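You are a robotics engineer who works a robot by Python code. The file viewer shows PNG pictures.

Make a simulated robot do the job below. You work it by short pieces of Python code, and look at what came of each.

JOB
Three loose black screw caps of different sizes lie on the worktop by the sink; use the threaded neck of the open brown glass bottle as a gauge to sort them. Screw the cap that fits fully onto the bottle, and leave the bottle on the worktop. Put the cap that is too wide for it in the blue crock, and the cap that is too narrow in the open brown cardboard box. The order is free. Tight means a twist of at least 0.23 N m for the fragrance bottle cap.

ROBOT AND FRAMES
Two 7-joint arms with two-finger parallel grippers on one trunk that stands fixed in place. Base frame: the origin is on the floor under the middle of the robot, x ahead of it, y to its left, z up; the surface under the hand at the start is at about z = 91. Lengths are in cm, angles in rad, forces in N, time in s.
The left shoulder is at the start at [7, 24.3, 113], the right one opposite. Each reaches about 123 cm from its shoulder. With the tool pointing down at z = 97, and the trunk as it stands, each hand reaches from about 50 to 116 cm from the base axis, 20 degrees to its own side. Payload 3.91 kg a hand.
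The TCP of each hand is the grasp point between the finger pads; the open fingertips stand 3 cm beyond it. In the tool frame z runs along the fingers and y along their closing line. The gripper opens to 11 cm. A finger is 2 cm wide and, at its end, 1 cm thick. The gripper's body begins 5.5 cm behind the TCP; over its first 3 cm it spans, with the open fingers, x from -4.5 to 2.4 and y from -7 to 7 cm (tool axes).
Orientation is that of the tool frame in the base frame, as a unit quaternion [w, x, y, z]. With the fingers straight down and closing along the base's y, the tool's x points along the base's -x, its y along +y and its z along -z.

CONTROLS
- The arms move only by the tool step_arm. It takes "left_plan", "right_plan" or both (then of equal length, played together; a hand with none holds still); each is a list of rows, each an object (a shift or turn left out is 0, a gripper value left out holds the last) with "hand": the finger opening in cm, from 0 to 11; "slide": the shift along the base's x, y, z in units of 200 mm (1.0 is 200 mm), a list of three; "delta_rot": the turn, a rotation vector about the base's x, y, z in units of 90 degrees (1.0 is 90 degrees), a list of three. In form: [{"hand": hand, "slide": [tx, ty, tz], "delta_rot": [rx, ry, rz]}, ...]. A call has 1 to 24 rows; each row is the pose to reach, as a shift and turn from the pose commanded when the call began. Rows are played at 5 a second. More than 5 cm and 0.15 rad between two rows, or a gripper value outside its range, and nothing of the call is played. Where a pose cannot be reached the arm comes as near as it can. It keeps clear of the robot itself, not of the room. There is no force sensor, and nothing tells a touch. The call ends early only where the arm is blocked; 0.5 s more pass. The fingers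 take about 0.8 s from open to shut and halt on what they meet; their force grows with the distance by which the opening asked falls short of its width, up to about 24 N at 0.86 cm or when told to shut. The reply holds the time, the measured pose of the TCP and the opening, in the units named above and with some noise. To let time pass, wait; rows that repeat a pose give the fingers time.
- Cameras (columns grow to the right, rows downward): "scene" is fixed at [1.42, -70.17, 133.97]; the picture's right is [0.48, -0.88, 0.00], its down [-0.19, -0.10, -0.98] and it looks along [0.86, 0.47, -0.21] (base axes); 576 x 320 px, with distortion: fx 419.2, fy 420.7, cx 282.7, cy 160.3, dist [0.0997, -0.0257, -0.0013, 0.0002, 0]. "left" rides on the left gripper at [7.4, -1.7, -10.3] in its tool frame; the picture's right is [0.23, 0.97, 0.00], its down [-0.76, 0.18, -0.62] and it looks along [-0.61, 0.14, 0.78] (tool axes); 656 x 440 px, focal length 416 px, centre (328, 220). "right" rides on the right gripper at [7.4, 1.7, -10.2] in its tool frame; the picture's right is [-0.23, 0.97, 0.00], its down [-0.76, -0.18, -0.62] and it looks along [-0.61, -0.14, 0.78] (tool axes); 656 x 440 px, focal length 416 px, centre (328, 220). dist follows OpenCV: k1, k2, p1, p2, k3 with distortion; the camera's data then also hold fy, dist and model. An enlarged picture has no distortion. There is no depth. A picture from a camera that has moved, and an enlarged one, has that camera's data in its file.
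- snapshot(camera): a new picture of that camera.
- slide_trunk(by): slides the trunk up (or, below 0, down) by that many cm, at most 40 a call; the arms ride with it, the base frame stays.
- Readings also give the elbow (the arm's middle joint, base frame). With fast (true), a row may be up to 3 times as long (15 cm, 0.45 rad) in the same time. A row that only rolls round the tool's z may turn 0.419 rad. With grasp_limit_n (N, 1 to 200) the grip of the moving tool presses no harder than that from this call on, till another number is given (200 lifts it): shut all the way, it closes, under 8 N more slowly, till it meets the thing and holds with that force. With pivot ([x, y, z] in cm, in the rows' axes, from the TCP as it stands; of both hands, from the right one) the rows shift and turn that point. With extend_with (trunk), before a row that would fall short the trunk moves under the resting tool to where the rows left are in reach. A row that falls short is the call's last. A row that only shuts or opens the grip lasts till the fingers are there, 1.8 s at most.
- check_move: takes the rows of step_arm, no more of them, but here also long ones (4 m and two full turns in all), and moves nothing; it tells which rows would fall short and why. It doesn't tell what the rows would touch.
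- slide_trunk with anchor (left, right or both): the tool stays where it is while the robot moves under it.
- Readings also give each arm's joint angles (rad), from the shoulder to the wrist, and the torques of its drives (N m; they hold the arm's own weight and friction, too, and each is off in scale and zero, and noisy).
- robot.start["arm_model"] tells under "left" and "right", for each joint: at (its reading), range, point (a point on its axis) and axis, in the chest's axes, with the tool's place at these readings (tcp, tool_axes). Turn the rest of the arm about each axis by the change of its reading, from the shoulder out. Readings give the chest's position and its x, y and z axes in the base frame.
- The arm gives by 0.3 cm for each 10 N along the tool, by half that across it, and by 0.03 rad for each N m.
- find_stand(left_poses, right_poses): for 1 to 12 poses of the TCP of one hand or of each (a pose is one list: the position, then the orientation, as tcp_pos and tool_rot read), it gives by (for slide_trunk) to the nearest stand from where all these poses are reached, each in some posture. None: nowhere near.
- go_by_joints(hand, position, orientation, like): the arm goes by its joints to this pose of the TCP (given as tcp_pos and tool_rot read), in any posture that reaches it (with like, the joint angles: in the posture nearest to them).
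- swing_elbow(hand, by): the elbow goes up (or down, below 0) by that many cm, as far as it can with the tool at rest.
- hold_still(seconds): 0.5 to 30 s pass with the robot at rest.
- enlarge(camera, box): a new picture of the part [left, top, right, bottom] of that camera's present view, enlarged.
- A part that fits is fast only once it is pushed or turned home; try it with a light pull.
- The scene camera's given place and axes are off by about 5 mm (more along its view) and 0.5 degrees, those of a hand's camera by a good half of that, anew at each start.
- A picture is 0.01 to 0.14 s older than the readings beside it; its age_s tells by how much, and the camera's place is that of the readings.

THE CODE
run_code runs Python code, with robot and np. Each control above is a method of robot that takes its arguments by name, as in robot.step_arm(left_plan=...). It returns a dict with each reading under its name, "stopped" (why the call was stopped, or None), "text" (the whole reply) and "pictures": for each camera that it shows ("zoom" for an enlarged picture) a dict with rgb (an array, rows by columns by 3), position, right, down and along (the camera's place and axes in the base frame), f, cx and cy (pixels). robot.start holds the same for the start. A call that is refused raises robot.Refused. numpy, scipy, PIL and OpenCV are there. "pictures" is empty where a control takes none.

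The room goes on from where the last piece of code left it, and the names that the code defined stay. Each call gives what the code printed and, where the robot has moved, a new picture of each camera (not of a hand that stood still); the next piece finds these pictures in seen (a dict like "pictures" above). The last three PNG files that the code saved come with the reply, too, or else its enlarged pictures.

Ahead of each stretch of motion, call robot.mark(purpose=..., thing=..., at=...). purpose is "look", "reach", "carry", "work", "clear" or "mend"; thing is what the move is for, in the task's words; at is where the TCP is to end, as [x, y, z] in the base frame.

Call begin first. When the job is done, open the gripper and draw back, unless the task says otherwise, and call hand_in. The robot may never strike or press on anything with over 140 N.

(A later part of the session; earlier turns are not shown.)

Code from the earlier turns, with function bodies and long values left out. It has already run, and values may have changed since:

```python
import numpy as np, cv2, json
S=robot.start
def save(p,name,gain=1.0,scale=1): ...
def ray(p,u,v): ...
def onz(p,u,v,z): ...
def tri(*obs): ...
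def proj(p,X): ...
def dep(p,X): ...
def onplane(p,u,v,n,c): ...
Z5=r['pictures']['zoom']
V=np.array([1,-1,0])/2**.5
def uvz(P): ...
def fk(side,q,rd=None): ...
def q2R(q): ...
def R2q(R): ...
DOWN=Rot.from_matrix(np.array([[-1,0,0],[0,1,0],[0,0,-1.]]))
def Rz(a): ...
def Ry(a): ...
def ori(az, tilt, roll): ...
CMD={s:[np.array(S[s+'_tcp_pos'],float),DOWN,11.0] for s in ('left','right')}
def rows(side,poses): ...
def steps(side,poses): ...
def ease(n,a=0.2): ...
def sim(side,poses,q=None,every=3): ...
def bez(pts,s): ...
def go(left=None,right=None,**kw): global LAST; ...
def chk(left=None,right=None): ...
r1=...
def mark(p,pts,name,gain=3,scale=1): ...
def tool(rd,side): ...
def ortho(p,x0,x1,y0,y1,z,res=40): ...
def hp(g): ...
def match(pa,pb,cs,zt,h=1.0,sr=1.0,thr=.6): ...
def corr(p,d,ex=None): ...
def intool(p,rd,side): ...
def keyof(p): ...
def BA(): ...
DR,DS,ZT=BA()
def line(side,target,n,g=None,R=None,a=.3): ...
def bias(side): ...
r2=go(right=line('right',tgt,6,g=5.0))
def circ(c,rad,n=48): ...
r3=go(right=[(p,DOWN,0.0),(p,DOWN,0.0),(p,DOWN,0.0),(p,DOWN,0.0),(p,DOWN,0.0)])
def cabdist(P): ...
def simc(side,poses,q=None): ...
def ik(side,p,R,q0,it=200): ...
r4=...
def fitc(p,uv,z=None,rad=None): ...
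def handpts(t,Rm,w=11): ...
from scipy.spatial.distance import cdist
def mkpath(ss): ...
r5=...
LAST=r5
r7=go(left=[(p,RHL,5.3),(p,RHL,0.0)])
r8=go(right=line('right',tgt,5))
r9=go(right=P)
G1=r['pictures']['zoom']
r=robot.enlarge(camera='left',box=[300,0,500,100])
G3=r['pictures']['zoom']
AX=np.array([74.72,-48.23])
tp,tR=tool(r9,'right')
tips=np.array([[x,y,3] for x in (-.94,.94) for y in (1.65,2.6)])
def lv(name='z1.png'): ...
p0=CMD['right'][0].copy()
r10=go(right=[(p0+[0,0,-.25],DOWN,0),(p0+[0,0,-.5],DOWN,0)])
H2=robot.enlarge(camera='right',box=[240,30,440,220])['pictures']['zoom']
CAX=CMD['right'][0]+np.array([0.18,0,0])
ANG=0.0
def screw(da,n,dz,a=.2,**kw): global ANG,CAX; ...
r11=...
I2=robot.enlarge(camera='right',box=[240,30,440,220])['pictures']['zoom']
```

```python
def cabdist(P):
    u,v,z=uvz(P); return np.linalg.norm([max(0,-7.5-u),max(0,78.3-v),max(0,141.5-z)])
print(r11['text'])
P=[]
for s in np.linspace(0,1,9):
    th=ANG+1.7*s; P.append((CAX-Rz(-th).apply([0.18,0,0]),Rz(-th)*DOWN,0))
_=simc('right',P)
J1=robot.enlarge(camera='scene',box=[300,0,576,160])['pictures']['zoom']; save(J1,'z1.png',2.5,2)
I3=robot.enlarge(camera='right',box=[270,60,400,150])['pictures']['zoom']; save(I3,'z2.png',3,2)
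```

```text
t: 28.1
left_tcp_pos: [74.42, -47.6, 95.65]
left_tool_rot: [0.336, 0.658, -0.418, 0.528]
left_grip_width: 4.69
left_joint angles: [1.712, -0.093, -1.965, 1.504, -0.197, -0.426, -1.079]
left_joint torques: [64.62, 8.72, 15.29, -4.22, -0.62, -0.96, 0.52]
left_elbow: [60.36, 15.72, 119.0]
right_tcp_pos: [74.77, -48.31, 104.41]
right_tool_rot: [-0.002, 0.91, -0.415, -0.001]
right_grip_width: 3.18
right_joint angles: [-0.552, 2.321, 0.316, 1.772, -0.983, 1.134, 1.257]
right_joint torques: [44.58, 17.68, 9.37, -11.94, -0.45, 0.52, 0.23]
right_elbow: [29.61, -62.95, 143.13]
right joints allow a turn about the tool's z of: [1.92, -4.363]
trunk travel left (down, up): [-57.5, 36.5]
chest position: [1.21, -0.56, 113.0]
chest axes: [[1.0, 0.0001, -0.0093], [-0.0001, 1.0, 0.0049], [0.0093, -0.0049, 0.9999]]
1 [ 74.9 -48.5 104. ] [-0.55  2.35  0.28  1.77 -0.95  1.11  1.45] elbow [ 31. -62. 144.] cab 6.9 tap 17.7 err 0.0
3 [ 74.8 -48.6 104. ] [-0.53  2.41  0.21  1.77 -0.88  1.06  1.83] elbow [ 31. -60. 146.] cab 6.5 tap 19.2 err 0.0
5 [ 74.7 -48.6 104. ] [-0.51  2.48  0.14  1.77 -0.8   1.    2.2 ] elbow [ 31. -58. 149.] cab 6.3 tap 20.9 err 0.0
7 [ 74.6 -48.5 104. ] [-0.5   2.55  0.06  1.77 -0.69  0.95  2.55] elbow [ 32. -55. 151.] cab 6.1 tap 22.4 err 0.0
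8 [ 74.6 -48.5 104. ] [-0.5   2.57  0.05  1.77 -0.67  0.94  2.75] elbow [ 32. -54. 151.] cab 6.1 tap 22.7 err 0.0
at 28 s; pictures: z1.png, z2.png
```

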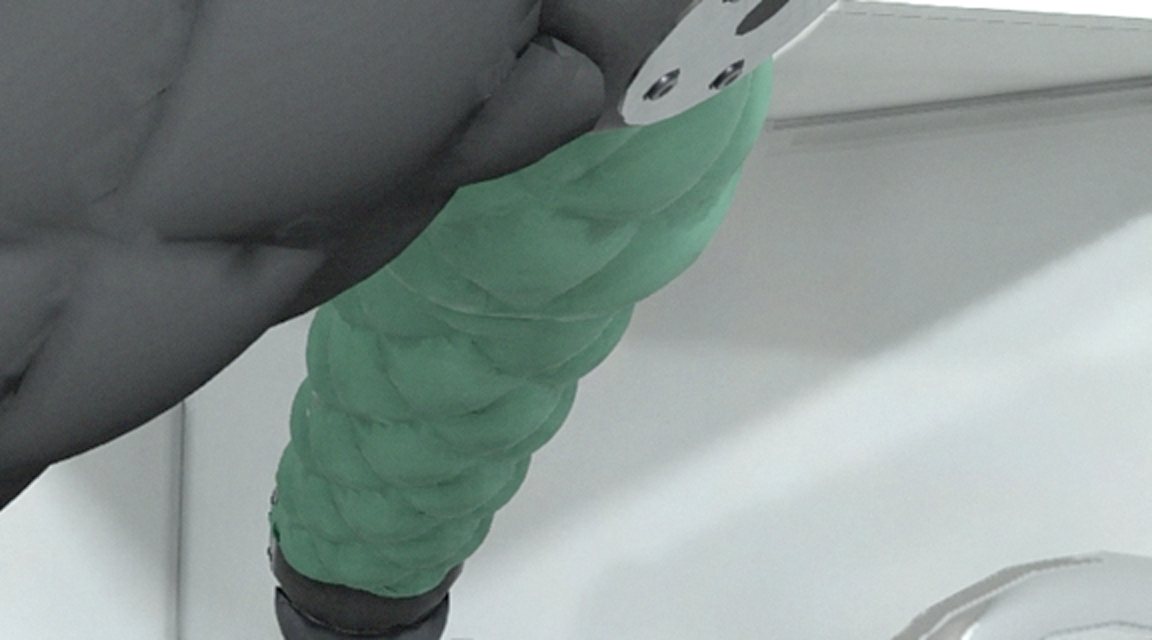

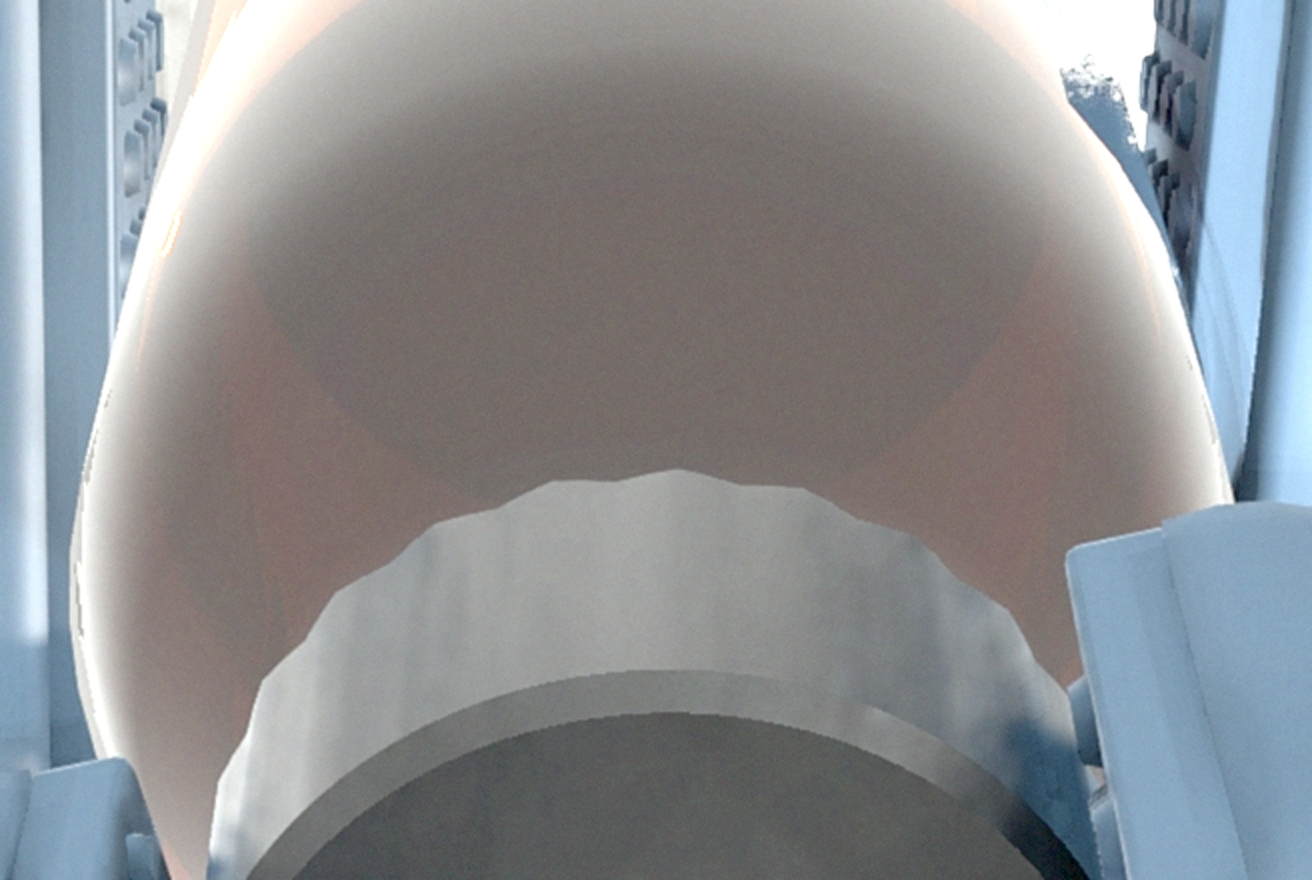

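```python
r12=screw(1.0,5,0.04)
K1=lv()
K3=robot.enlarge(camera='right',box=[270,60,400,150])['pictures']['zoom']; save(K3,'z2.png',3,2)
print(r12['text'].split('right joints allow')[1].split('\n')[0])
```

```text
right pos [74.68, -48.49, 104.49] err [-0.04  0.07  0.53] rot err [ 0.007 -0.003  0.985] w 3.18 
  q [-0.552, 2.325, 0.314, 1.772, -0.977, 1.134, 1.272] tq [44.34, 18.8, 11.35, -11.05, -0.33, 0.27, 0.18] elbow [29.68, -62.9, 143.34]
STOPPED stopped in row 2 (right hand): the arm was blocked; the commanded pose is now the measured one t: 28.8
left_tcp_pos: [74.18, -47.63, 95.74]
left_tool_rot: [0.336, 0.659, -0.418, 0.528]
left_grip_width: 4.69
left_joint angles: [1.71, -0.091, -1.965, 1.508, -0.197, -0.428, -1.077]
left_joint torques: [67.42, 8.35, 15.36, -5.39, -0.87, -1.02, 0.37]
left_elbow: [60.36, 15.72, 119.0]
right_tcp_pos: [74.68, -48.49, 104.49]
right_tool_rot: [-0.003, 0.906, -0.423, -0.002]
right_grip_width: 3.18
right_joint angles: [-0.552, 2.325, 0.314, 1.772, -0.977, 1.134, 1.272]
right_joint torques: [44.34, 18.8, 11.35, -11.05, -0.33, 0.27, 0.18]
right_elbow: [29.68, -62.9, 143.34]
right joints allow a turn about the tool's z of: [1.92, -4.363]
trunk travel left (down, up): [-57.5, 36.5]
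chest position: [0.93, -0.69, 113.0]
chest axes: [[1.0, -0.0005, -0.0087], [0.0006, 1.0, 0.0057], [0.0087, -0.0057, 0.9999]]
stopped in row 2 (right hand): the arm was blocked; the commanded pose is now the measured one
angle 5.0 left [74.18, -47.63, 95.74] [0.336, 0.659, -0.418, 0.528] [67.42, 8.35, 15.36, -5.39, -0.87, -1.02, 0.37] 28.8
 a turn about the tool's z of: [1.92, -4.363]
at 29 s; pictures: scene, z1.png, z2.png
```

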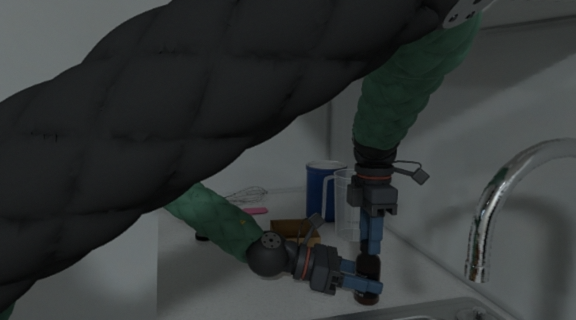

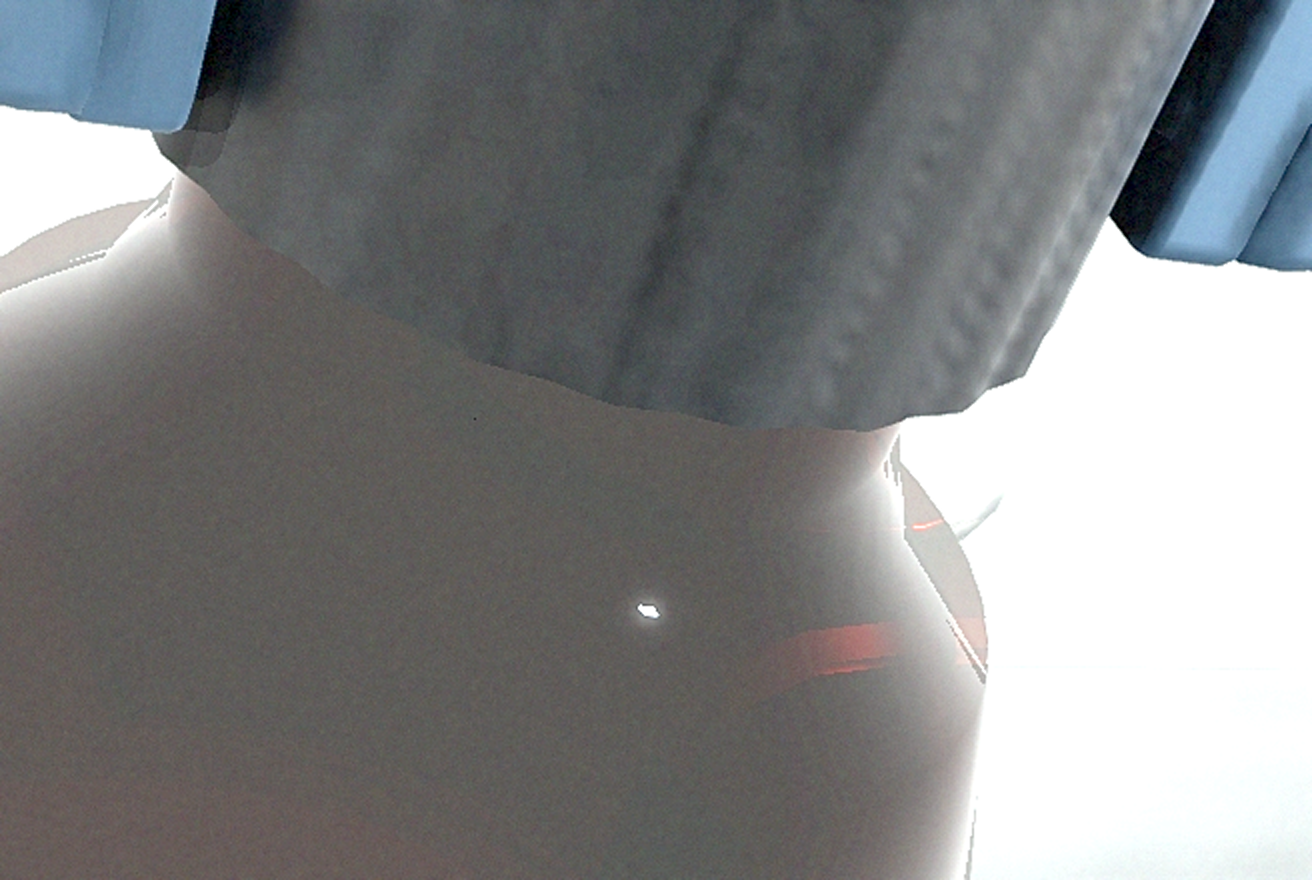

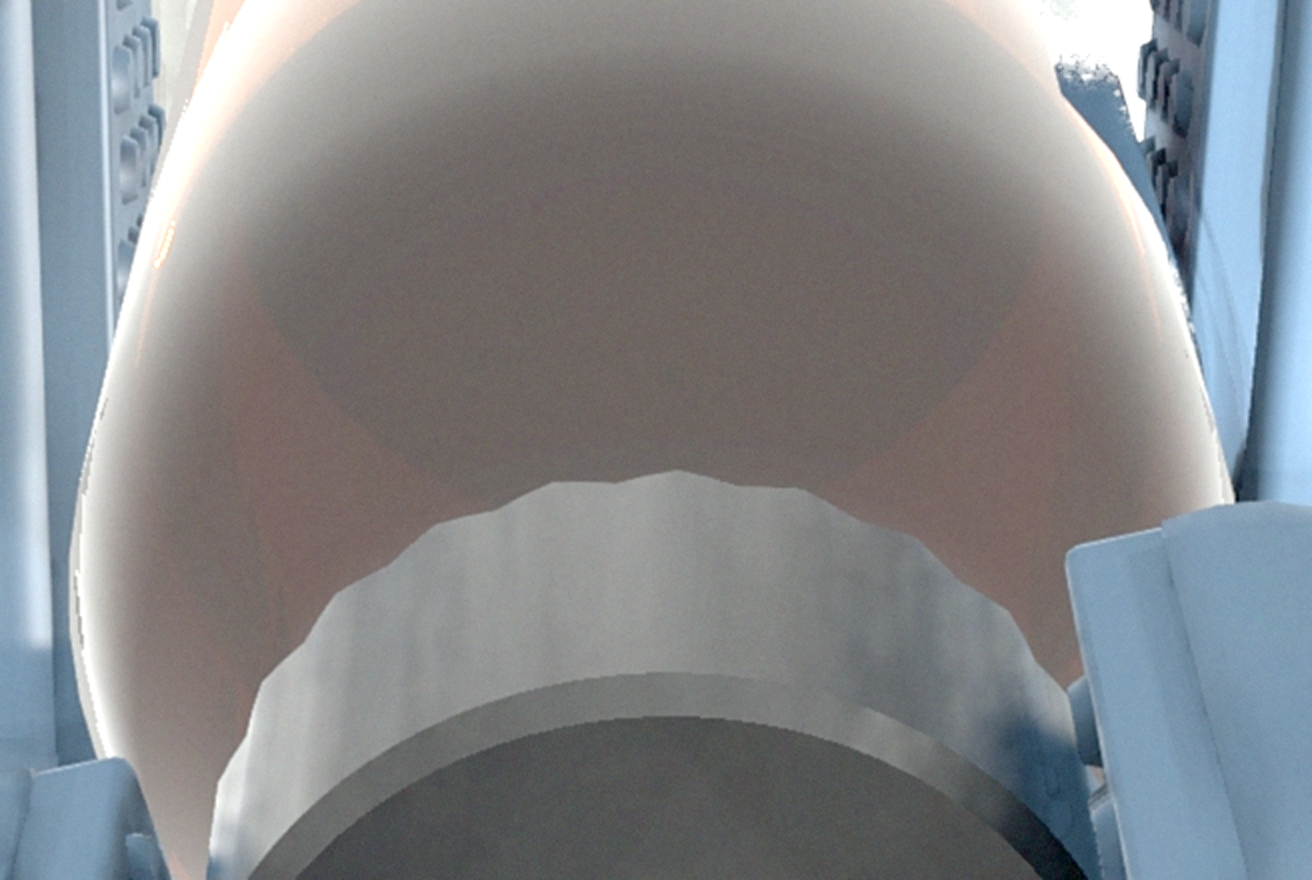

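```python
def resync(side):
    CMD[side][0]=np.array(LAST[side+'_tcp_pos'],float); CMD[side][1]=q2R(LAST[side+'_tool_rot'])
Z5c=corr(Z5,DS)
print('back edge',[uvz(onplane(Z5c,u/2,v/2,V,109.5)) for u,v in [(420,158),(800,110),(1150,68)]])
for zc_ in (141.3,141.8): print('front',[uvz(onz(Z5c,u/2,v/2,zc_)) for u,v in [(60,150),(210,108),(400,52),(600,0),(900,2),(1150,15)]])
def cabdist(P):
    u,v,z=uvz(P); return np.linalg.norm([max(0,-9-u),max(0,77.3-v),max(0,141.5-z)])
def armline(side,q,rd=None):
    t,Rm,pts,ax=fk(side,q,rd or LAST); w=pts[5]; d=pts[4]-w; d/=np.linalg.norm(d)
    return np.array([w+d*s for s in np.linspace(0,50,51)]),pts
RD=dict(S=S,r1=r1,r2=r2,r3=r3,r4=r4,r5=r5,r7=r7,r8=r8,r9=r9,r10=r10,r11=r11,r12=r12)
for k,rd in RD.items():
    Ln,pts=armline('right',rd['right_joint angles'],rd); d=[cabdist(p) for p in Ln]; i=int(np.argmin(d)); print(k,round(d[i],1),'at',i,uvz(Ln[i]).round(1),'elbow',round(cabdist(pts[3]),1))
def gfeat(rd,side='right'):
    t,Rm,pts,ax=fk(side,rd[side+'_joint angles'],rd)
    coms=[(pts[1]+pts[3])/2,pts[3],pts[5],t]; first=[2,3,5,7]
    return np.array([[ (ax[i]@np.cross((c-pts[i])/100,[0,0,9.81]) if i<f else 0) for c,f in zip(coms,first)] for i in range(7)])
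free=['S','r1','r2','r4','r5','r7','r8','r9']
A_=np.vstack([gfeat(RD[k])[:4] for k in free]+[gfeat(RD[k],'left')[:4] for k in ('S','r5')]); b_=np.concatenate([RD[k]['right_joint torques'][:4] for k in free]+[RD[k]['left_joint torques'][:4] for k in ('S','r5')])
GM=np.linalg.lstsq(A_,b_,rcond=None)[0]; print(GM)
for k,rd in RD.items(): print(k,(np.array(rd['right_joint torques'])-gfeat(rd)@GM).round(1))
```

```text
back edge [array([ 68.615, 109.5  , 141.58 ]), array([ 23.557, 109.5  , 141.716]), array([  2.661, 109.5  , 141.689])]
front [array([ 62.715,  77.598, 141.3  ]), array([ 27.2  ,  76.854, 141.3  ]), array([  3.811,  76.015, 141.3  ]), array([ -8.584,  76.222, 141.3  ]), array([-10.72 ,  84.679, 141.3  ]), array([-10.826,  93.792, 141.3  ])]
front [array([ 70.765,  79.55 , 141.8  ]), array([ 32.687,  78.751, 141.8  ]), array([  7.611,  77.852, 141.8  ]), array([ -5.678,  78.073, 141.8  ]), array([ -7.968,  87.141, 141.8  ]), array([ -8.082,  96.911, 141.8  ])]
S 14.9 at 0 [  9.2  62.4 156.2] elbow 37.3
r1 5.3 at 50 [ -2.5  72.1 140.3] elbow 8.7
r2 5.9 at 50 [ -1.1  73.6 136.9] elbow 8.9
r3 5.9 at 50 [ -1.   73.5 137.1] elbow 8.9
r4 9.2 at 29 [ -9.8  78.3 132.4] elbow 23.5
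r5 9.2 at 29 [ -9.9  78.4 132.4] elbow 23.5
r7 9.2 at 29 [ -9.8  78.5 132.4] elbow 23.3
r8 11.1 at 30 [-10.6  78.6 130.5] elbow 23.4
r9 12.6 at 30 [-10.8  78.9 129. ] elbow 23.9
r10 12.8 at 30 [-10.8  78.9 128.8] elbow 23.9
r11 4.2 at 33 [ -9.7  75.1 138. ] elbow 18.4
r12 4.3 at 33 [ -9.9  74.9 138.1] elbow 18.6
[ 88.239 -40.159   1.154   4.375]
S [-3.4 -4.9  0.2  6.5 -0.1  0.5  0.2]
r1 [4.3 1.3 0.6 4.2 0.  0.3 0.2]
r2 [ 4.7  1.1  0.5  3.7 -0.1  0.4 -0. ]
r3 [ 5.7  2.1  0.2  4.6 -0.1  0.4  0.3]
r4 [-0.4 -5.9 -0.6  3.8 -0.1  0.3  0.2]
r5 [-0.9 -6.4  0.5  4.5 -0.2  0.4  0.2]
r7 [-1.  -5.9 -0.3  4.9 -0.   0.4  0.4]
r8 [-0.5 -6.1 -0.3  4.4 -0.2  0.4  0.4]
r9 [-0.6 -6.1  0.5  3.2 -0.2  0.6  0.2]
r10 [-6.5 -7.  -2.2  5.1 -0.4  0.1  0.3]
r11 [-0.5 -6.1 -1.6  2.6 -0.4  0.6  0.2]
r12 [-0.8 -4.9  0.5  3.6 -0.3  0.3  0.2]
at 29 s; pictures: none, as the robot has not moved
```

```python
robot.mark(purpose='mend',thing='right elbow, lowered away from the wall cabinet',at=[74.7,-48.4,104.4])
r13=robot.swing_elbow(hand='right',by=-12); LAST=r13; print(r13['text'])
TAP=np.array([(50.5,-67.9,111),(50.5,-67.9,116),(50.5,-67.9,120),(51.5,-69,123),(53,-70.6,125),(58,-75,127)])
def clear(side,q,rd=None):
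    Ln,pts=armline(side,q,rd); return round(min(cabdist(p) for p in Ln),1),round(cdist(Ln,TAP).min(),1)
print('cab, tap',clear('right',r13['right_joint angles']))
K4=lv()
```

```text
t: 30.1
left_tcp_pos: [74.44, -47.62, 95.85]
left_tool_rot: [0.337, 0.658, -0.417, 0.529]
left_grip_width: 4.69
left_joint angles: [1.71, -0.089, -1.962, 1.51, -0.201, -0.429, -1.079]
left_joint torques: [65.91, 6.62, 14.43, -4.01, -0.18, -0.87, 0.32]
left_elbow: [60.06, 15.81, 118.95]
right_tcp_pos: [74.76, -48.24, 104.61]
right_tool_rot: [-0.002, 0.906, -0.423, -0.003]
right_grip_width: 3.18
right_joint angles: [-0.803, 2.077, 0.78, 1.775, -1.253, 1.414, 1.417]
right_joint torques: [46.55, 16.28, 13.34, -5.74, -0.26, 0.33, 0.19]
right_elbow: [29.51, -70.39, 130.89]
trunk travel left (down, up): [-57.5, 36.5]
chest position: [1.07, -0.56, 113.02]
chest axes: [[1.0, 0.0001, -0.0098], [0.0, 1.0, 0.0059], [0.0098, -0.0059, 0.9999]]
cab, tap (np.float64(12.7), np.float64(8.7))
at 30 s; pictures: scene, z1.png
```

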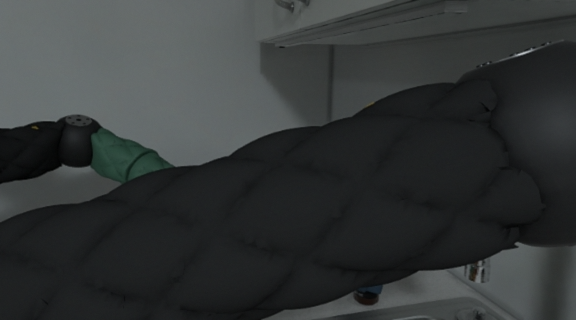

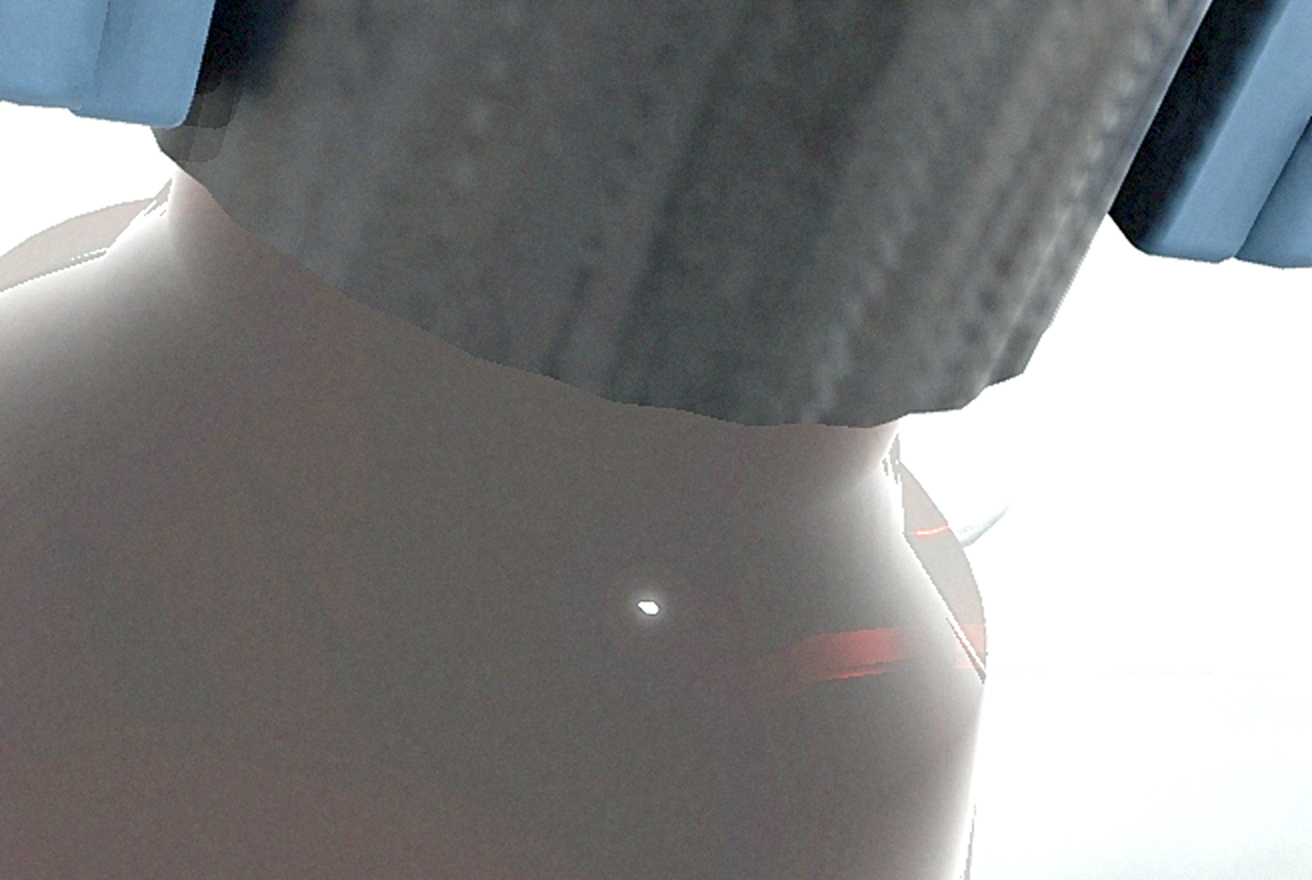

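```python
robot.mark(purpose='work',thing='cap that fits, screwed onto the bottle',at=[74.6,-48.3,104.2])
ANG=4.015
CMD['right']=[np.array([74.72,-48.38,104.5]),Rz(-ANG)*DOWN,0.0]
CAX=CMD['right'][0]+Rz(-ANG).apply([0.18,0,0])
r14=screw(1.0,5,0.25)
print('cab, tap',clear('right',r14['right_joint angles']))
K5=lv()
K6=robot.enlarge(camera='right',box=[270,60,400,150])['pictures']['zoom']; save(K6,'z2.png',3,2)
print(r14['text'].split('right joints allow')[1].split('\n')[0])
```

```text
right pos [74.49, -48.25, 104.44] err [-0.06  0.16  0.19] rot err [ 0.007 -0.002 -0.007] w 3.18 
  q [-0.742, 2.105, 0.689, 1.778, -1.218, 1.367, 2.407] tq [40.08, 15.09, 10.82, -6.19, -0.44, 0.24, 0.07] elbow [28.94, -69.31, 132.72]
angle 5.015 left [74.42, -47.62, 95.85] [0.336, 0.657, -0.417, 0.53] [66.93, 8.4, 15.13, -5.8, -0.26, -1.05, 0.51] 31.5
cab, tap (np.float64(11.7), np.float64(9.6))
 a turn about the tool's z of: [0.873, -5.411]
at 31 s; pictures: scene, right, z1.png, z2.png
```

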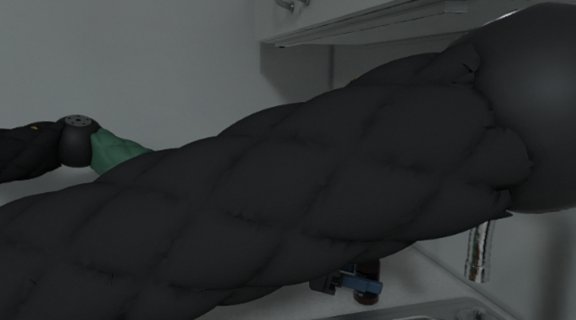

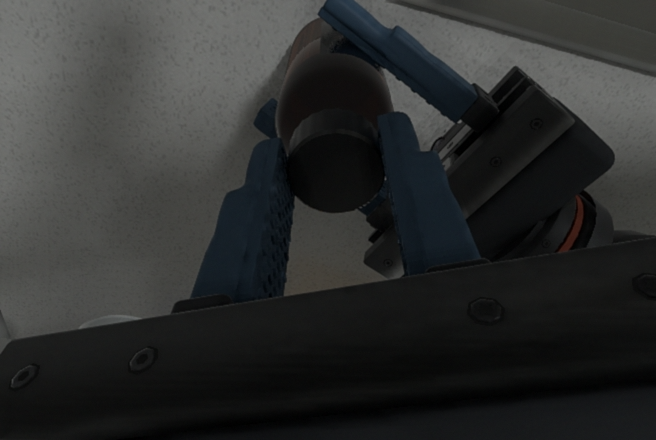

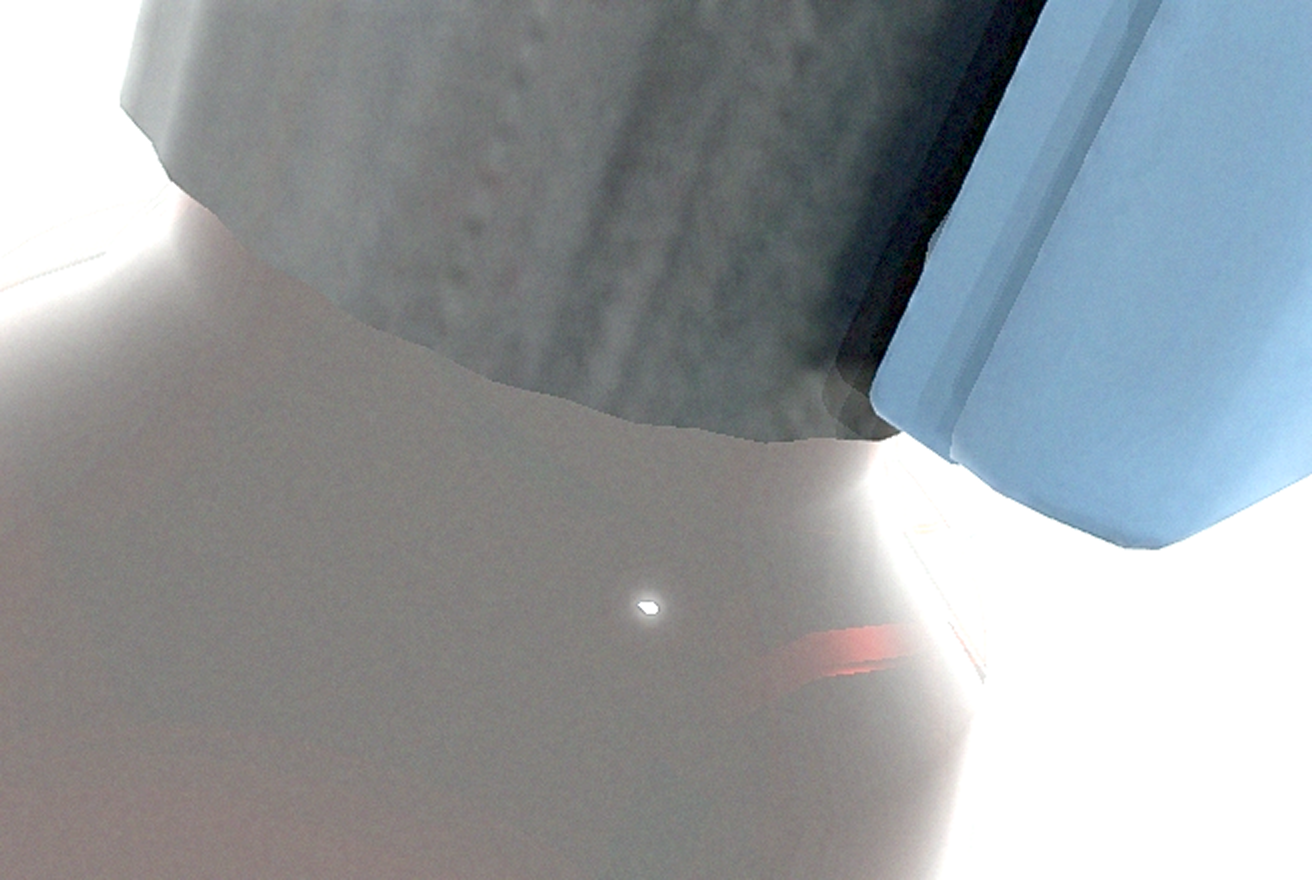

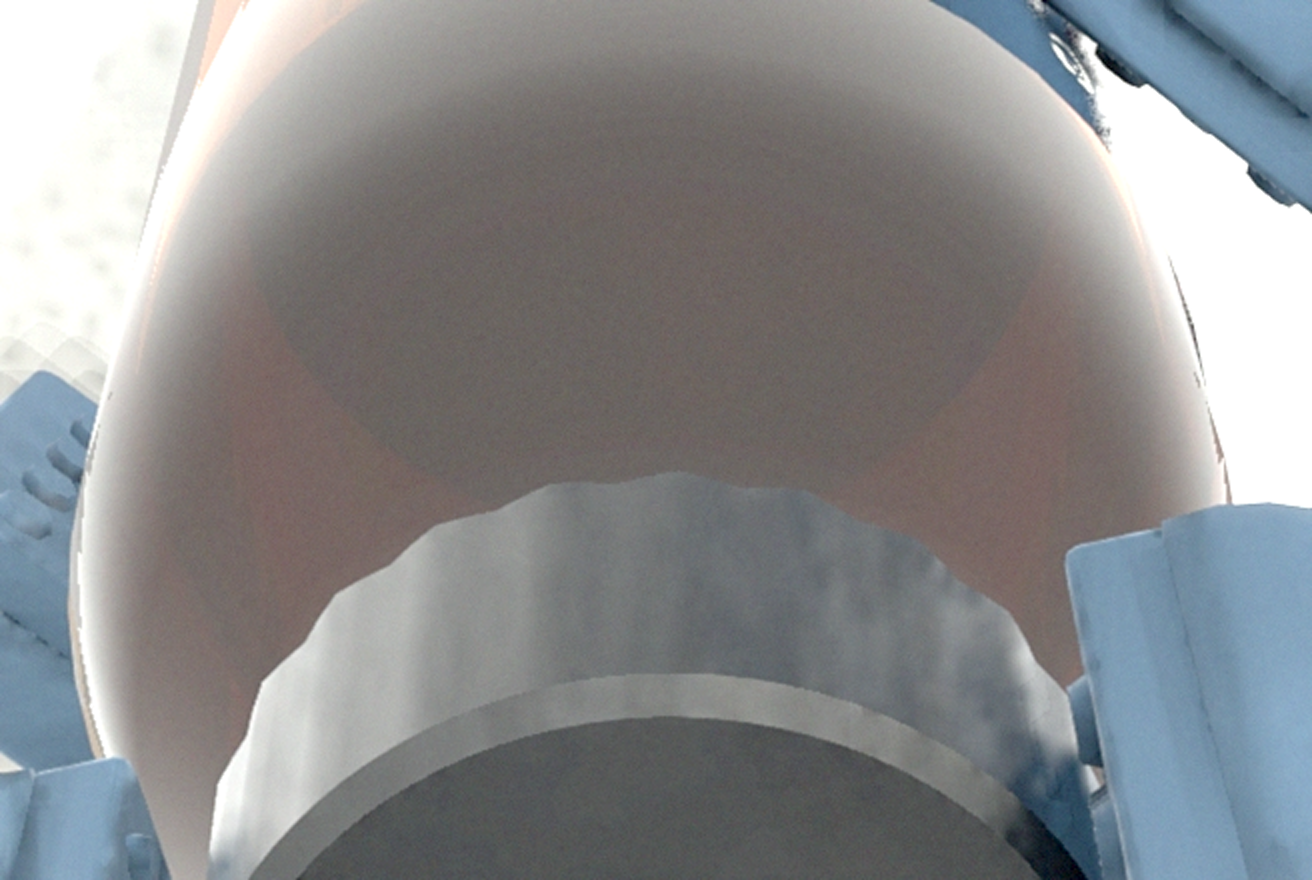

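```python
r15=screw(0.72,4,0.04)
print('cab, tap',clear('right',r15['right_joint angles']))
K7=lv()
K8=robot.enlarge(camera='right',box=[270,60,400,150])['pictures']['zoom']; save(K8,'z2.png',3,2)
K9=robot.snapshot(camera='left')['pictures']['left']; save(K9,'z3.png',3,1)
print(r15['text'].split('right joints allow')[1].split('\n')[0])
```

```text
right pos [74.59, -48.14, 104.37] err [0.14 0.2  0.16] rot err [ 0.009 -0.002  0.003] w 3.18 
  q [-0.559, 2.295, 0.342, 1.78, -1.009, 1.152, 3.011] tq [41.11, 15.75, 8.15, -8.45, -0.87, 0.49, 0.24] elbow [29.66, -63.55, 142.15]
angle 5.734999999999999 left [74.53, -47.51, 95.71] [0.336, 0.658, -0.417, 0.529] [61.95, 6.36, 15.96, -4.79, -0.83, -0.83, 0.39] 32.8
cab, tap (np.float64(4.9), np.float64(16.1))
 a turn about the tool's z of: [0.175, -6.109]
at 33 s; pictures: scene, right, z1.png, z2.png, z3.png
```

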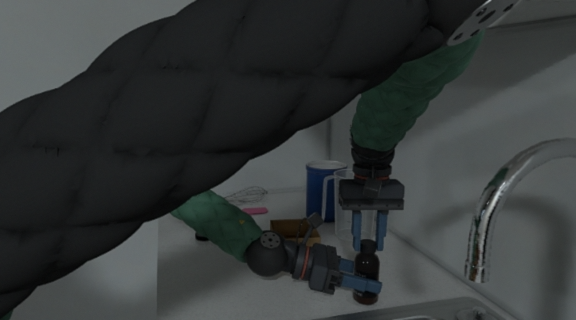

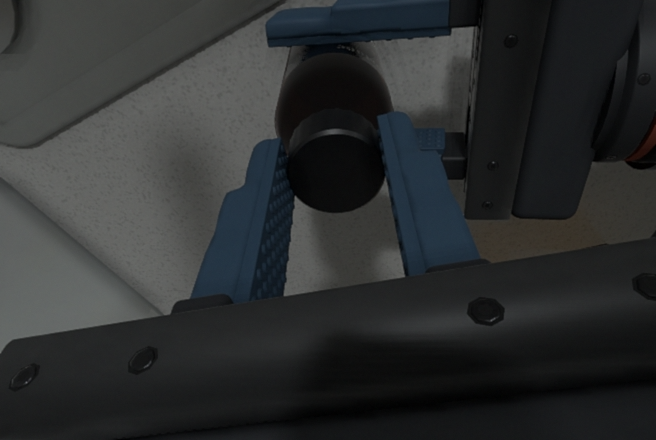

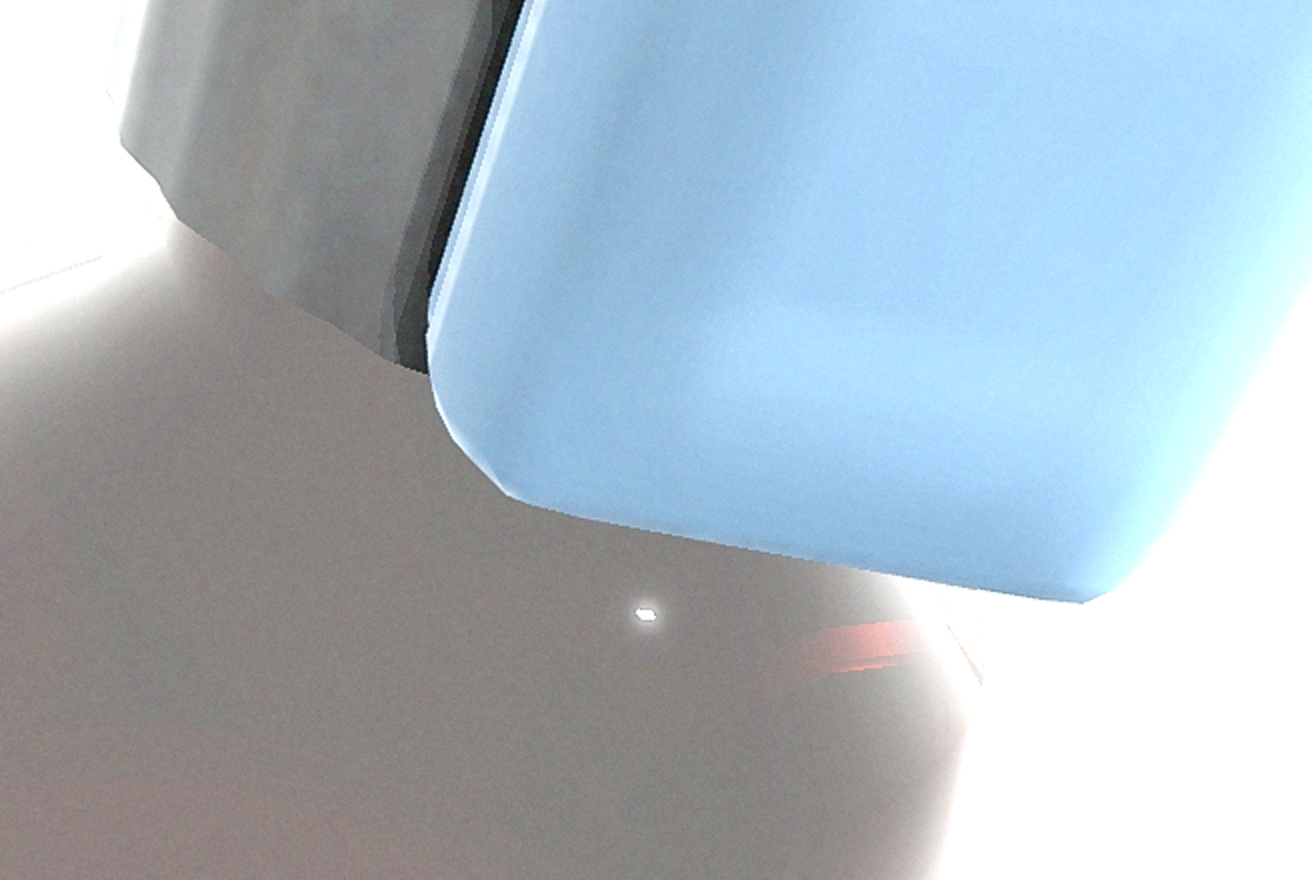

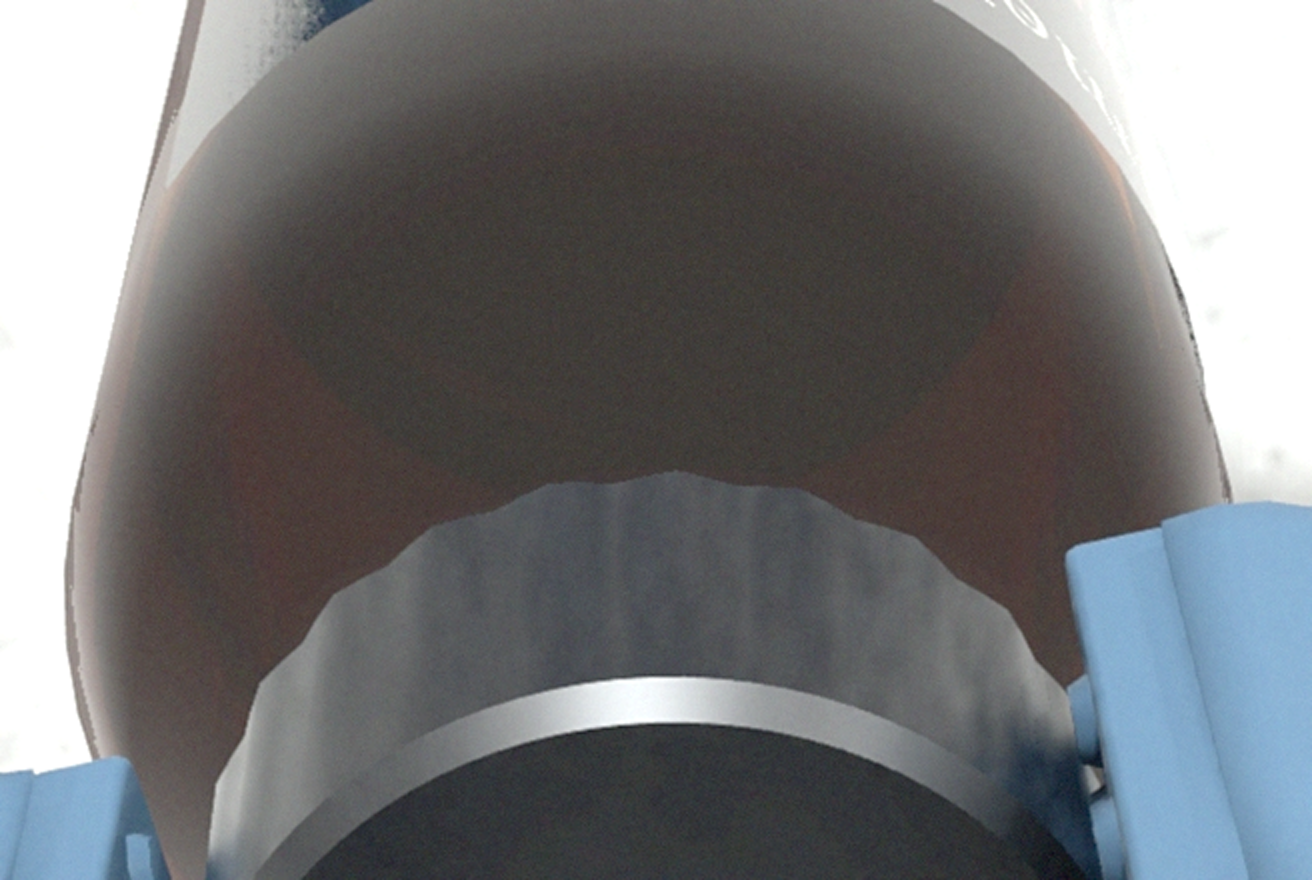

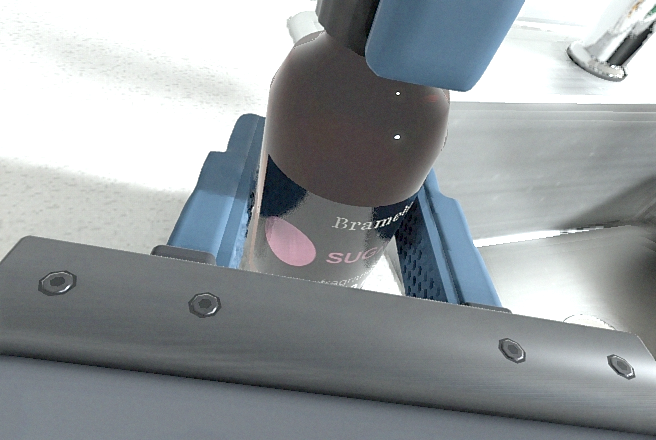

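```python
P=[(CMD['right'][0],CMD['right'][1],5.2)]
for s in ease(11,.2):
    th=ANG-3.3*s; P.append((CAX-Rz(-th).apply([0.18*(1-s),0,0]),Rz(-th)*DOWN,5.2))
P.append((P[-1][0],P[-1][1],0.0))
for k,q in enumerate(simc('right',P[::3])): print(clear('right',q))
r16=go(right=P); ANG-=3.3
print('cab, tap',clear('right',r16['right_joint angles']))
K10=robot.enlarge(camera='right',box=[270,60,400,150])['pictures']['zoom']; save(K10,'z2.png',3,2)
K11=lv()
```

```text
1 [ 74.6 -48.4 104.2] [-0.61  2.23  0.44  1.78 -1.09  1.23  2.34] elbow [ 30. -66. 139.] cab 8.8 tap 15.0 err 0.0
3 [ 74.6 -48.2 104.2] [-0.78  2.09  0.73  1.78 -1.24  1.39  0.17] elbow [ 29. -70. 132.] cab 13.0 tap 11.3 err 0.0
4 [ 74.6 -48.2 104.2] [-0.8   2.08  0.76  1.78 -1.25  1.41 -0.17] elbow [ 29. -70. 131.] cab 13.4 tap 10.9 err 0.0
(np.float64(4.7), np.float64(16.3))
(np.float64(7.0), np.float64(13.9))
(np.float64(10.2), np.float64(11.0))
(np.float64(12.3), np.float64(9.2))
(np.float64(12.7), np.float64(8.8))
right pos [74.5, -48.28, 104.18] err [-0.1  -0.04 -0.03] rot err [0.005 0.008 0.   ] w 3.23 
  q [-0.771, 2.094, 0.728, 1.777, -1.232, 1.389, -0.169] tq [44.24, 16.09, 13.93, -4.85, -0.06, -0.17, 0.22] elbow [29.39, -69.74, 132.23]
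cab, tap (np.float64(12.2), np.float64(9.2))
at 37 s; pictures: scene, right, z2.png, z1.png
```

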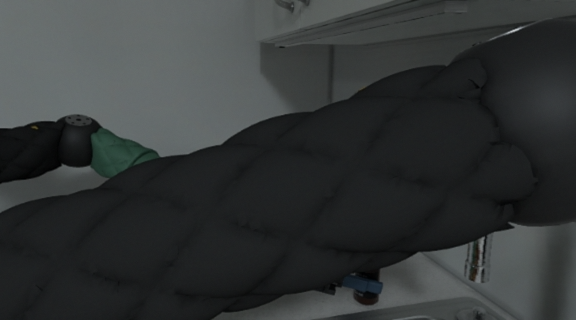

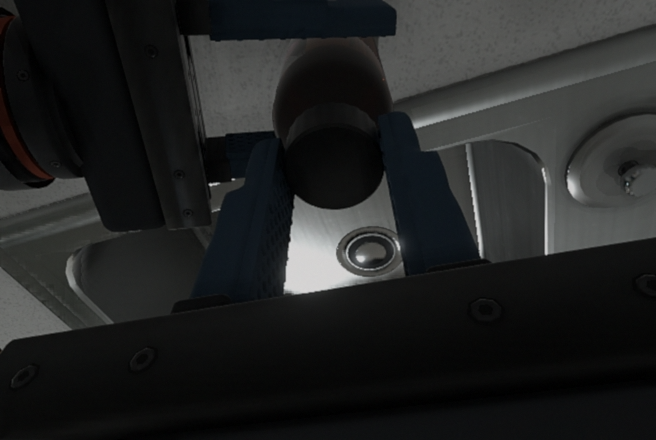

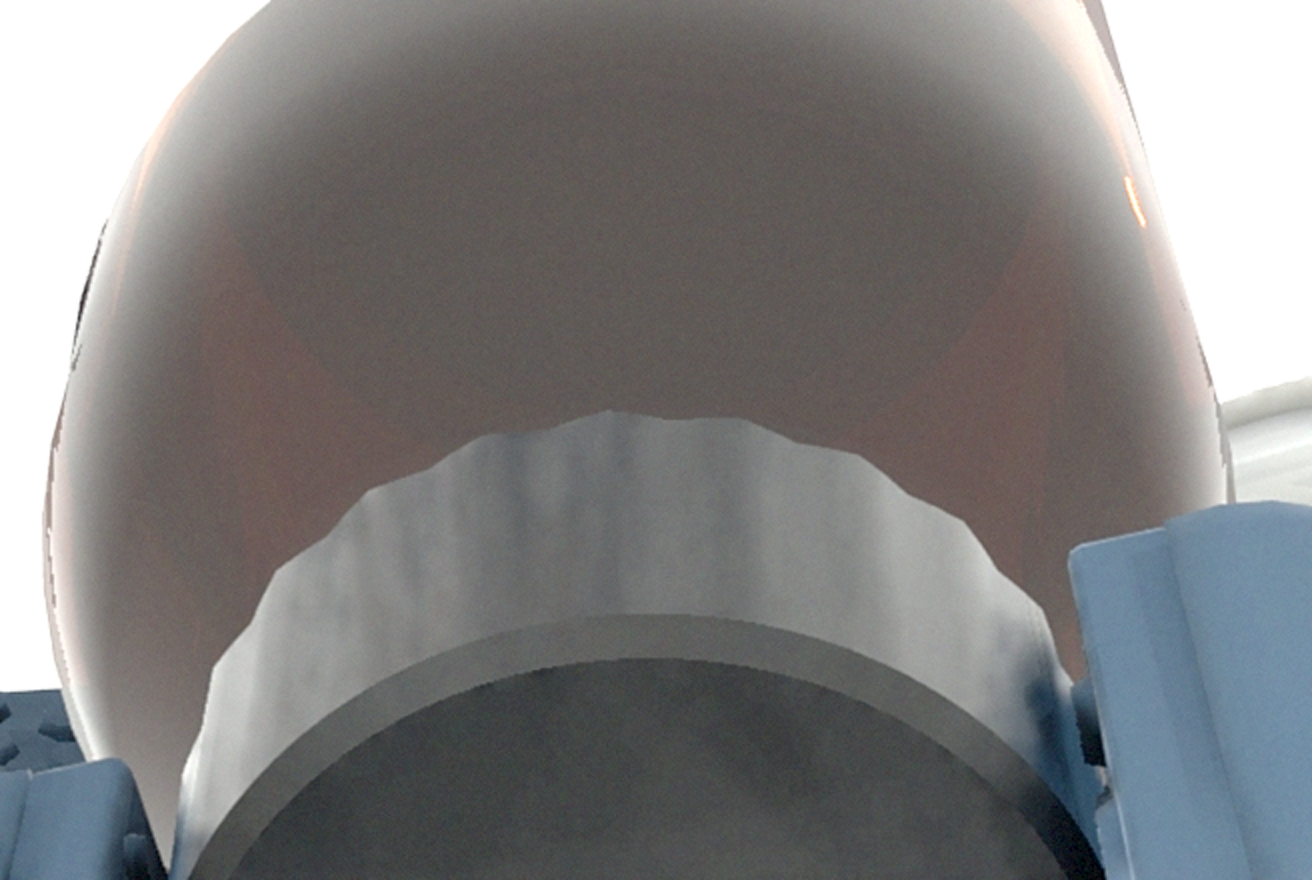

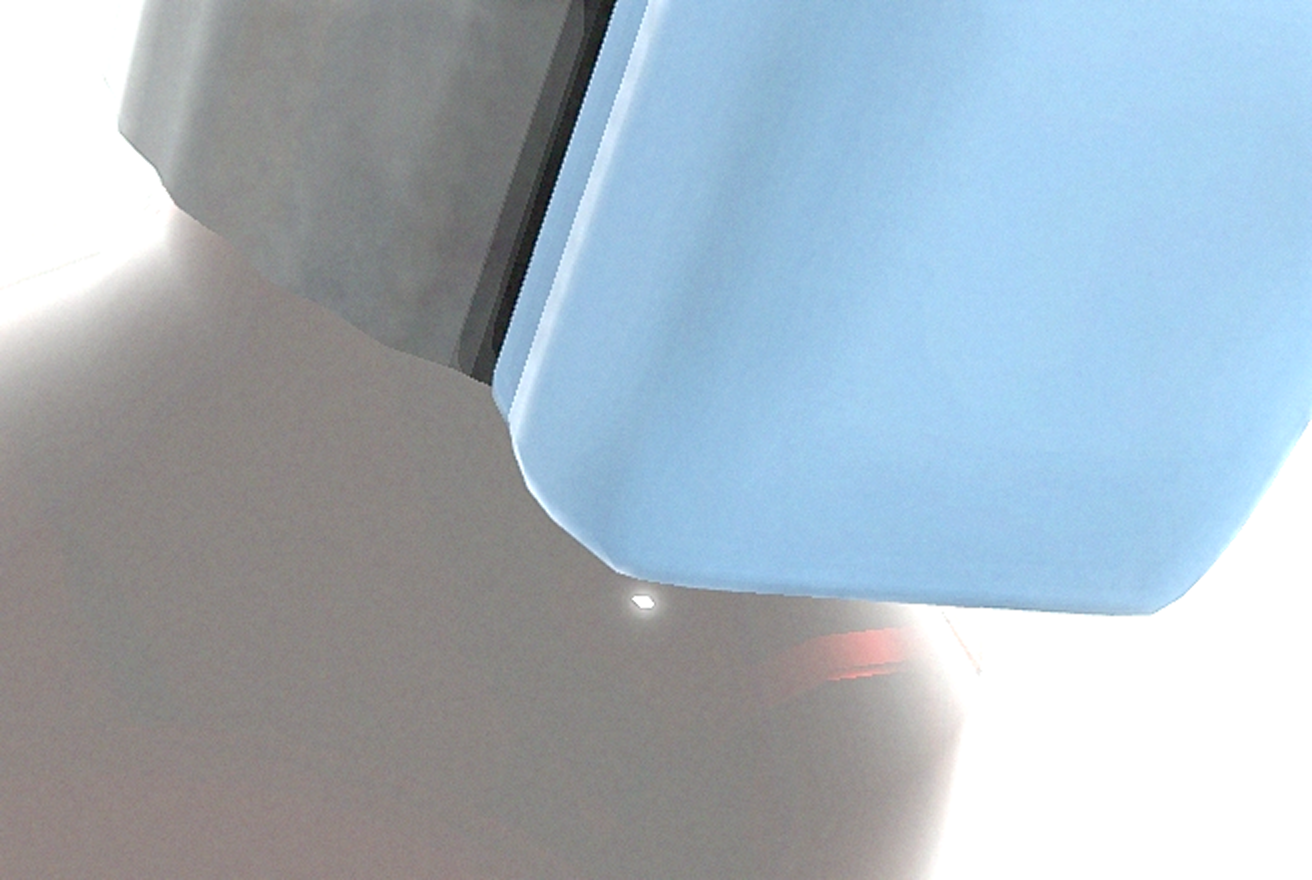

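```python
def screw2(da,n,dz,a=.2,**kw):
    global ANG,CAX
    P=[(CAX+[0,0,-dz*s],Rz(-(ANG+da*s))*DOWN,0.0) for s in ease(n,a)]
    r=go(right=P,**kw); ANG+=da; CAX=CAX+[0,0,-dz]
    print('angle',ANG,'left',r['left_tcp_pos'],r['left_tool_rot'],r['left_joint torques'],r['t'],'clear',clear('right',r['right_joint angles'])); return r
r17=screw2(1.1,5,0.12)
K12=robot.enlarge(camera='right',box=[270,60,400,150])['pictures']['zoom']; save(K12,'z2.png',3,2)
K13=lv()
K14=robot.snapshot(camera='left')['pictures']['left']; save(K14,'z3.png',3,1)
```

```text
right pos [74.64, -48.27, 104.21] err [ 0.04 -0.03  0.12] rot err [0.004 0.001 0.013] w 3.23 
  q [-0.707, 2.133, 0.628, 1.778, -1.189, 1.333, 0.895] tq [42.14, 14.7, 11.48, -6.03, -0.21, 0.35, 0.69] elbow [29.24, -68.69, 134.23]
angle 3.5349999999999997 left [74.32, -47.53, 95.64] [0.341, 0.655, -0.423, 0.526] [66.1, 8.89, 15.28, -6.25, -0.23, -1.74, 0.46] 38.5 clear (np.float64(10.6), np.float64(10.7))
at 38 s; pictures: scene, right, z2.png, z1.png, z3.png
```

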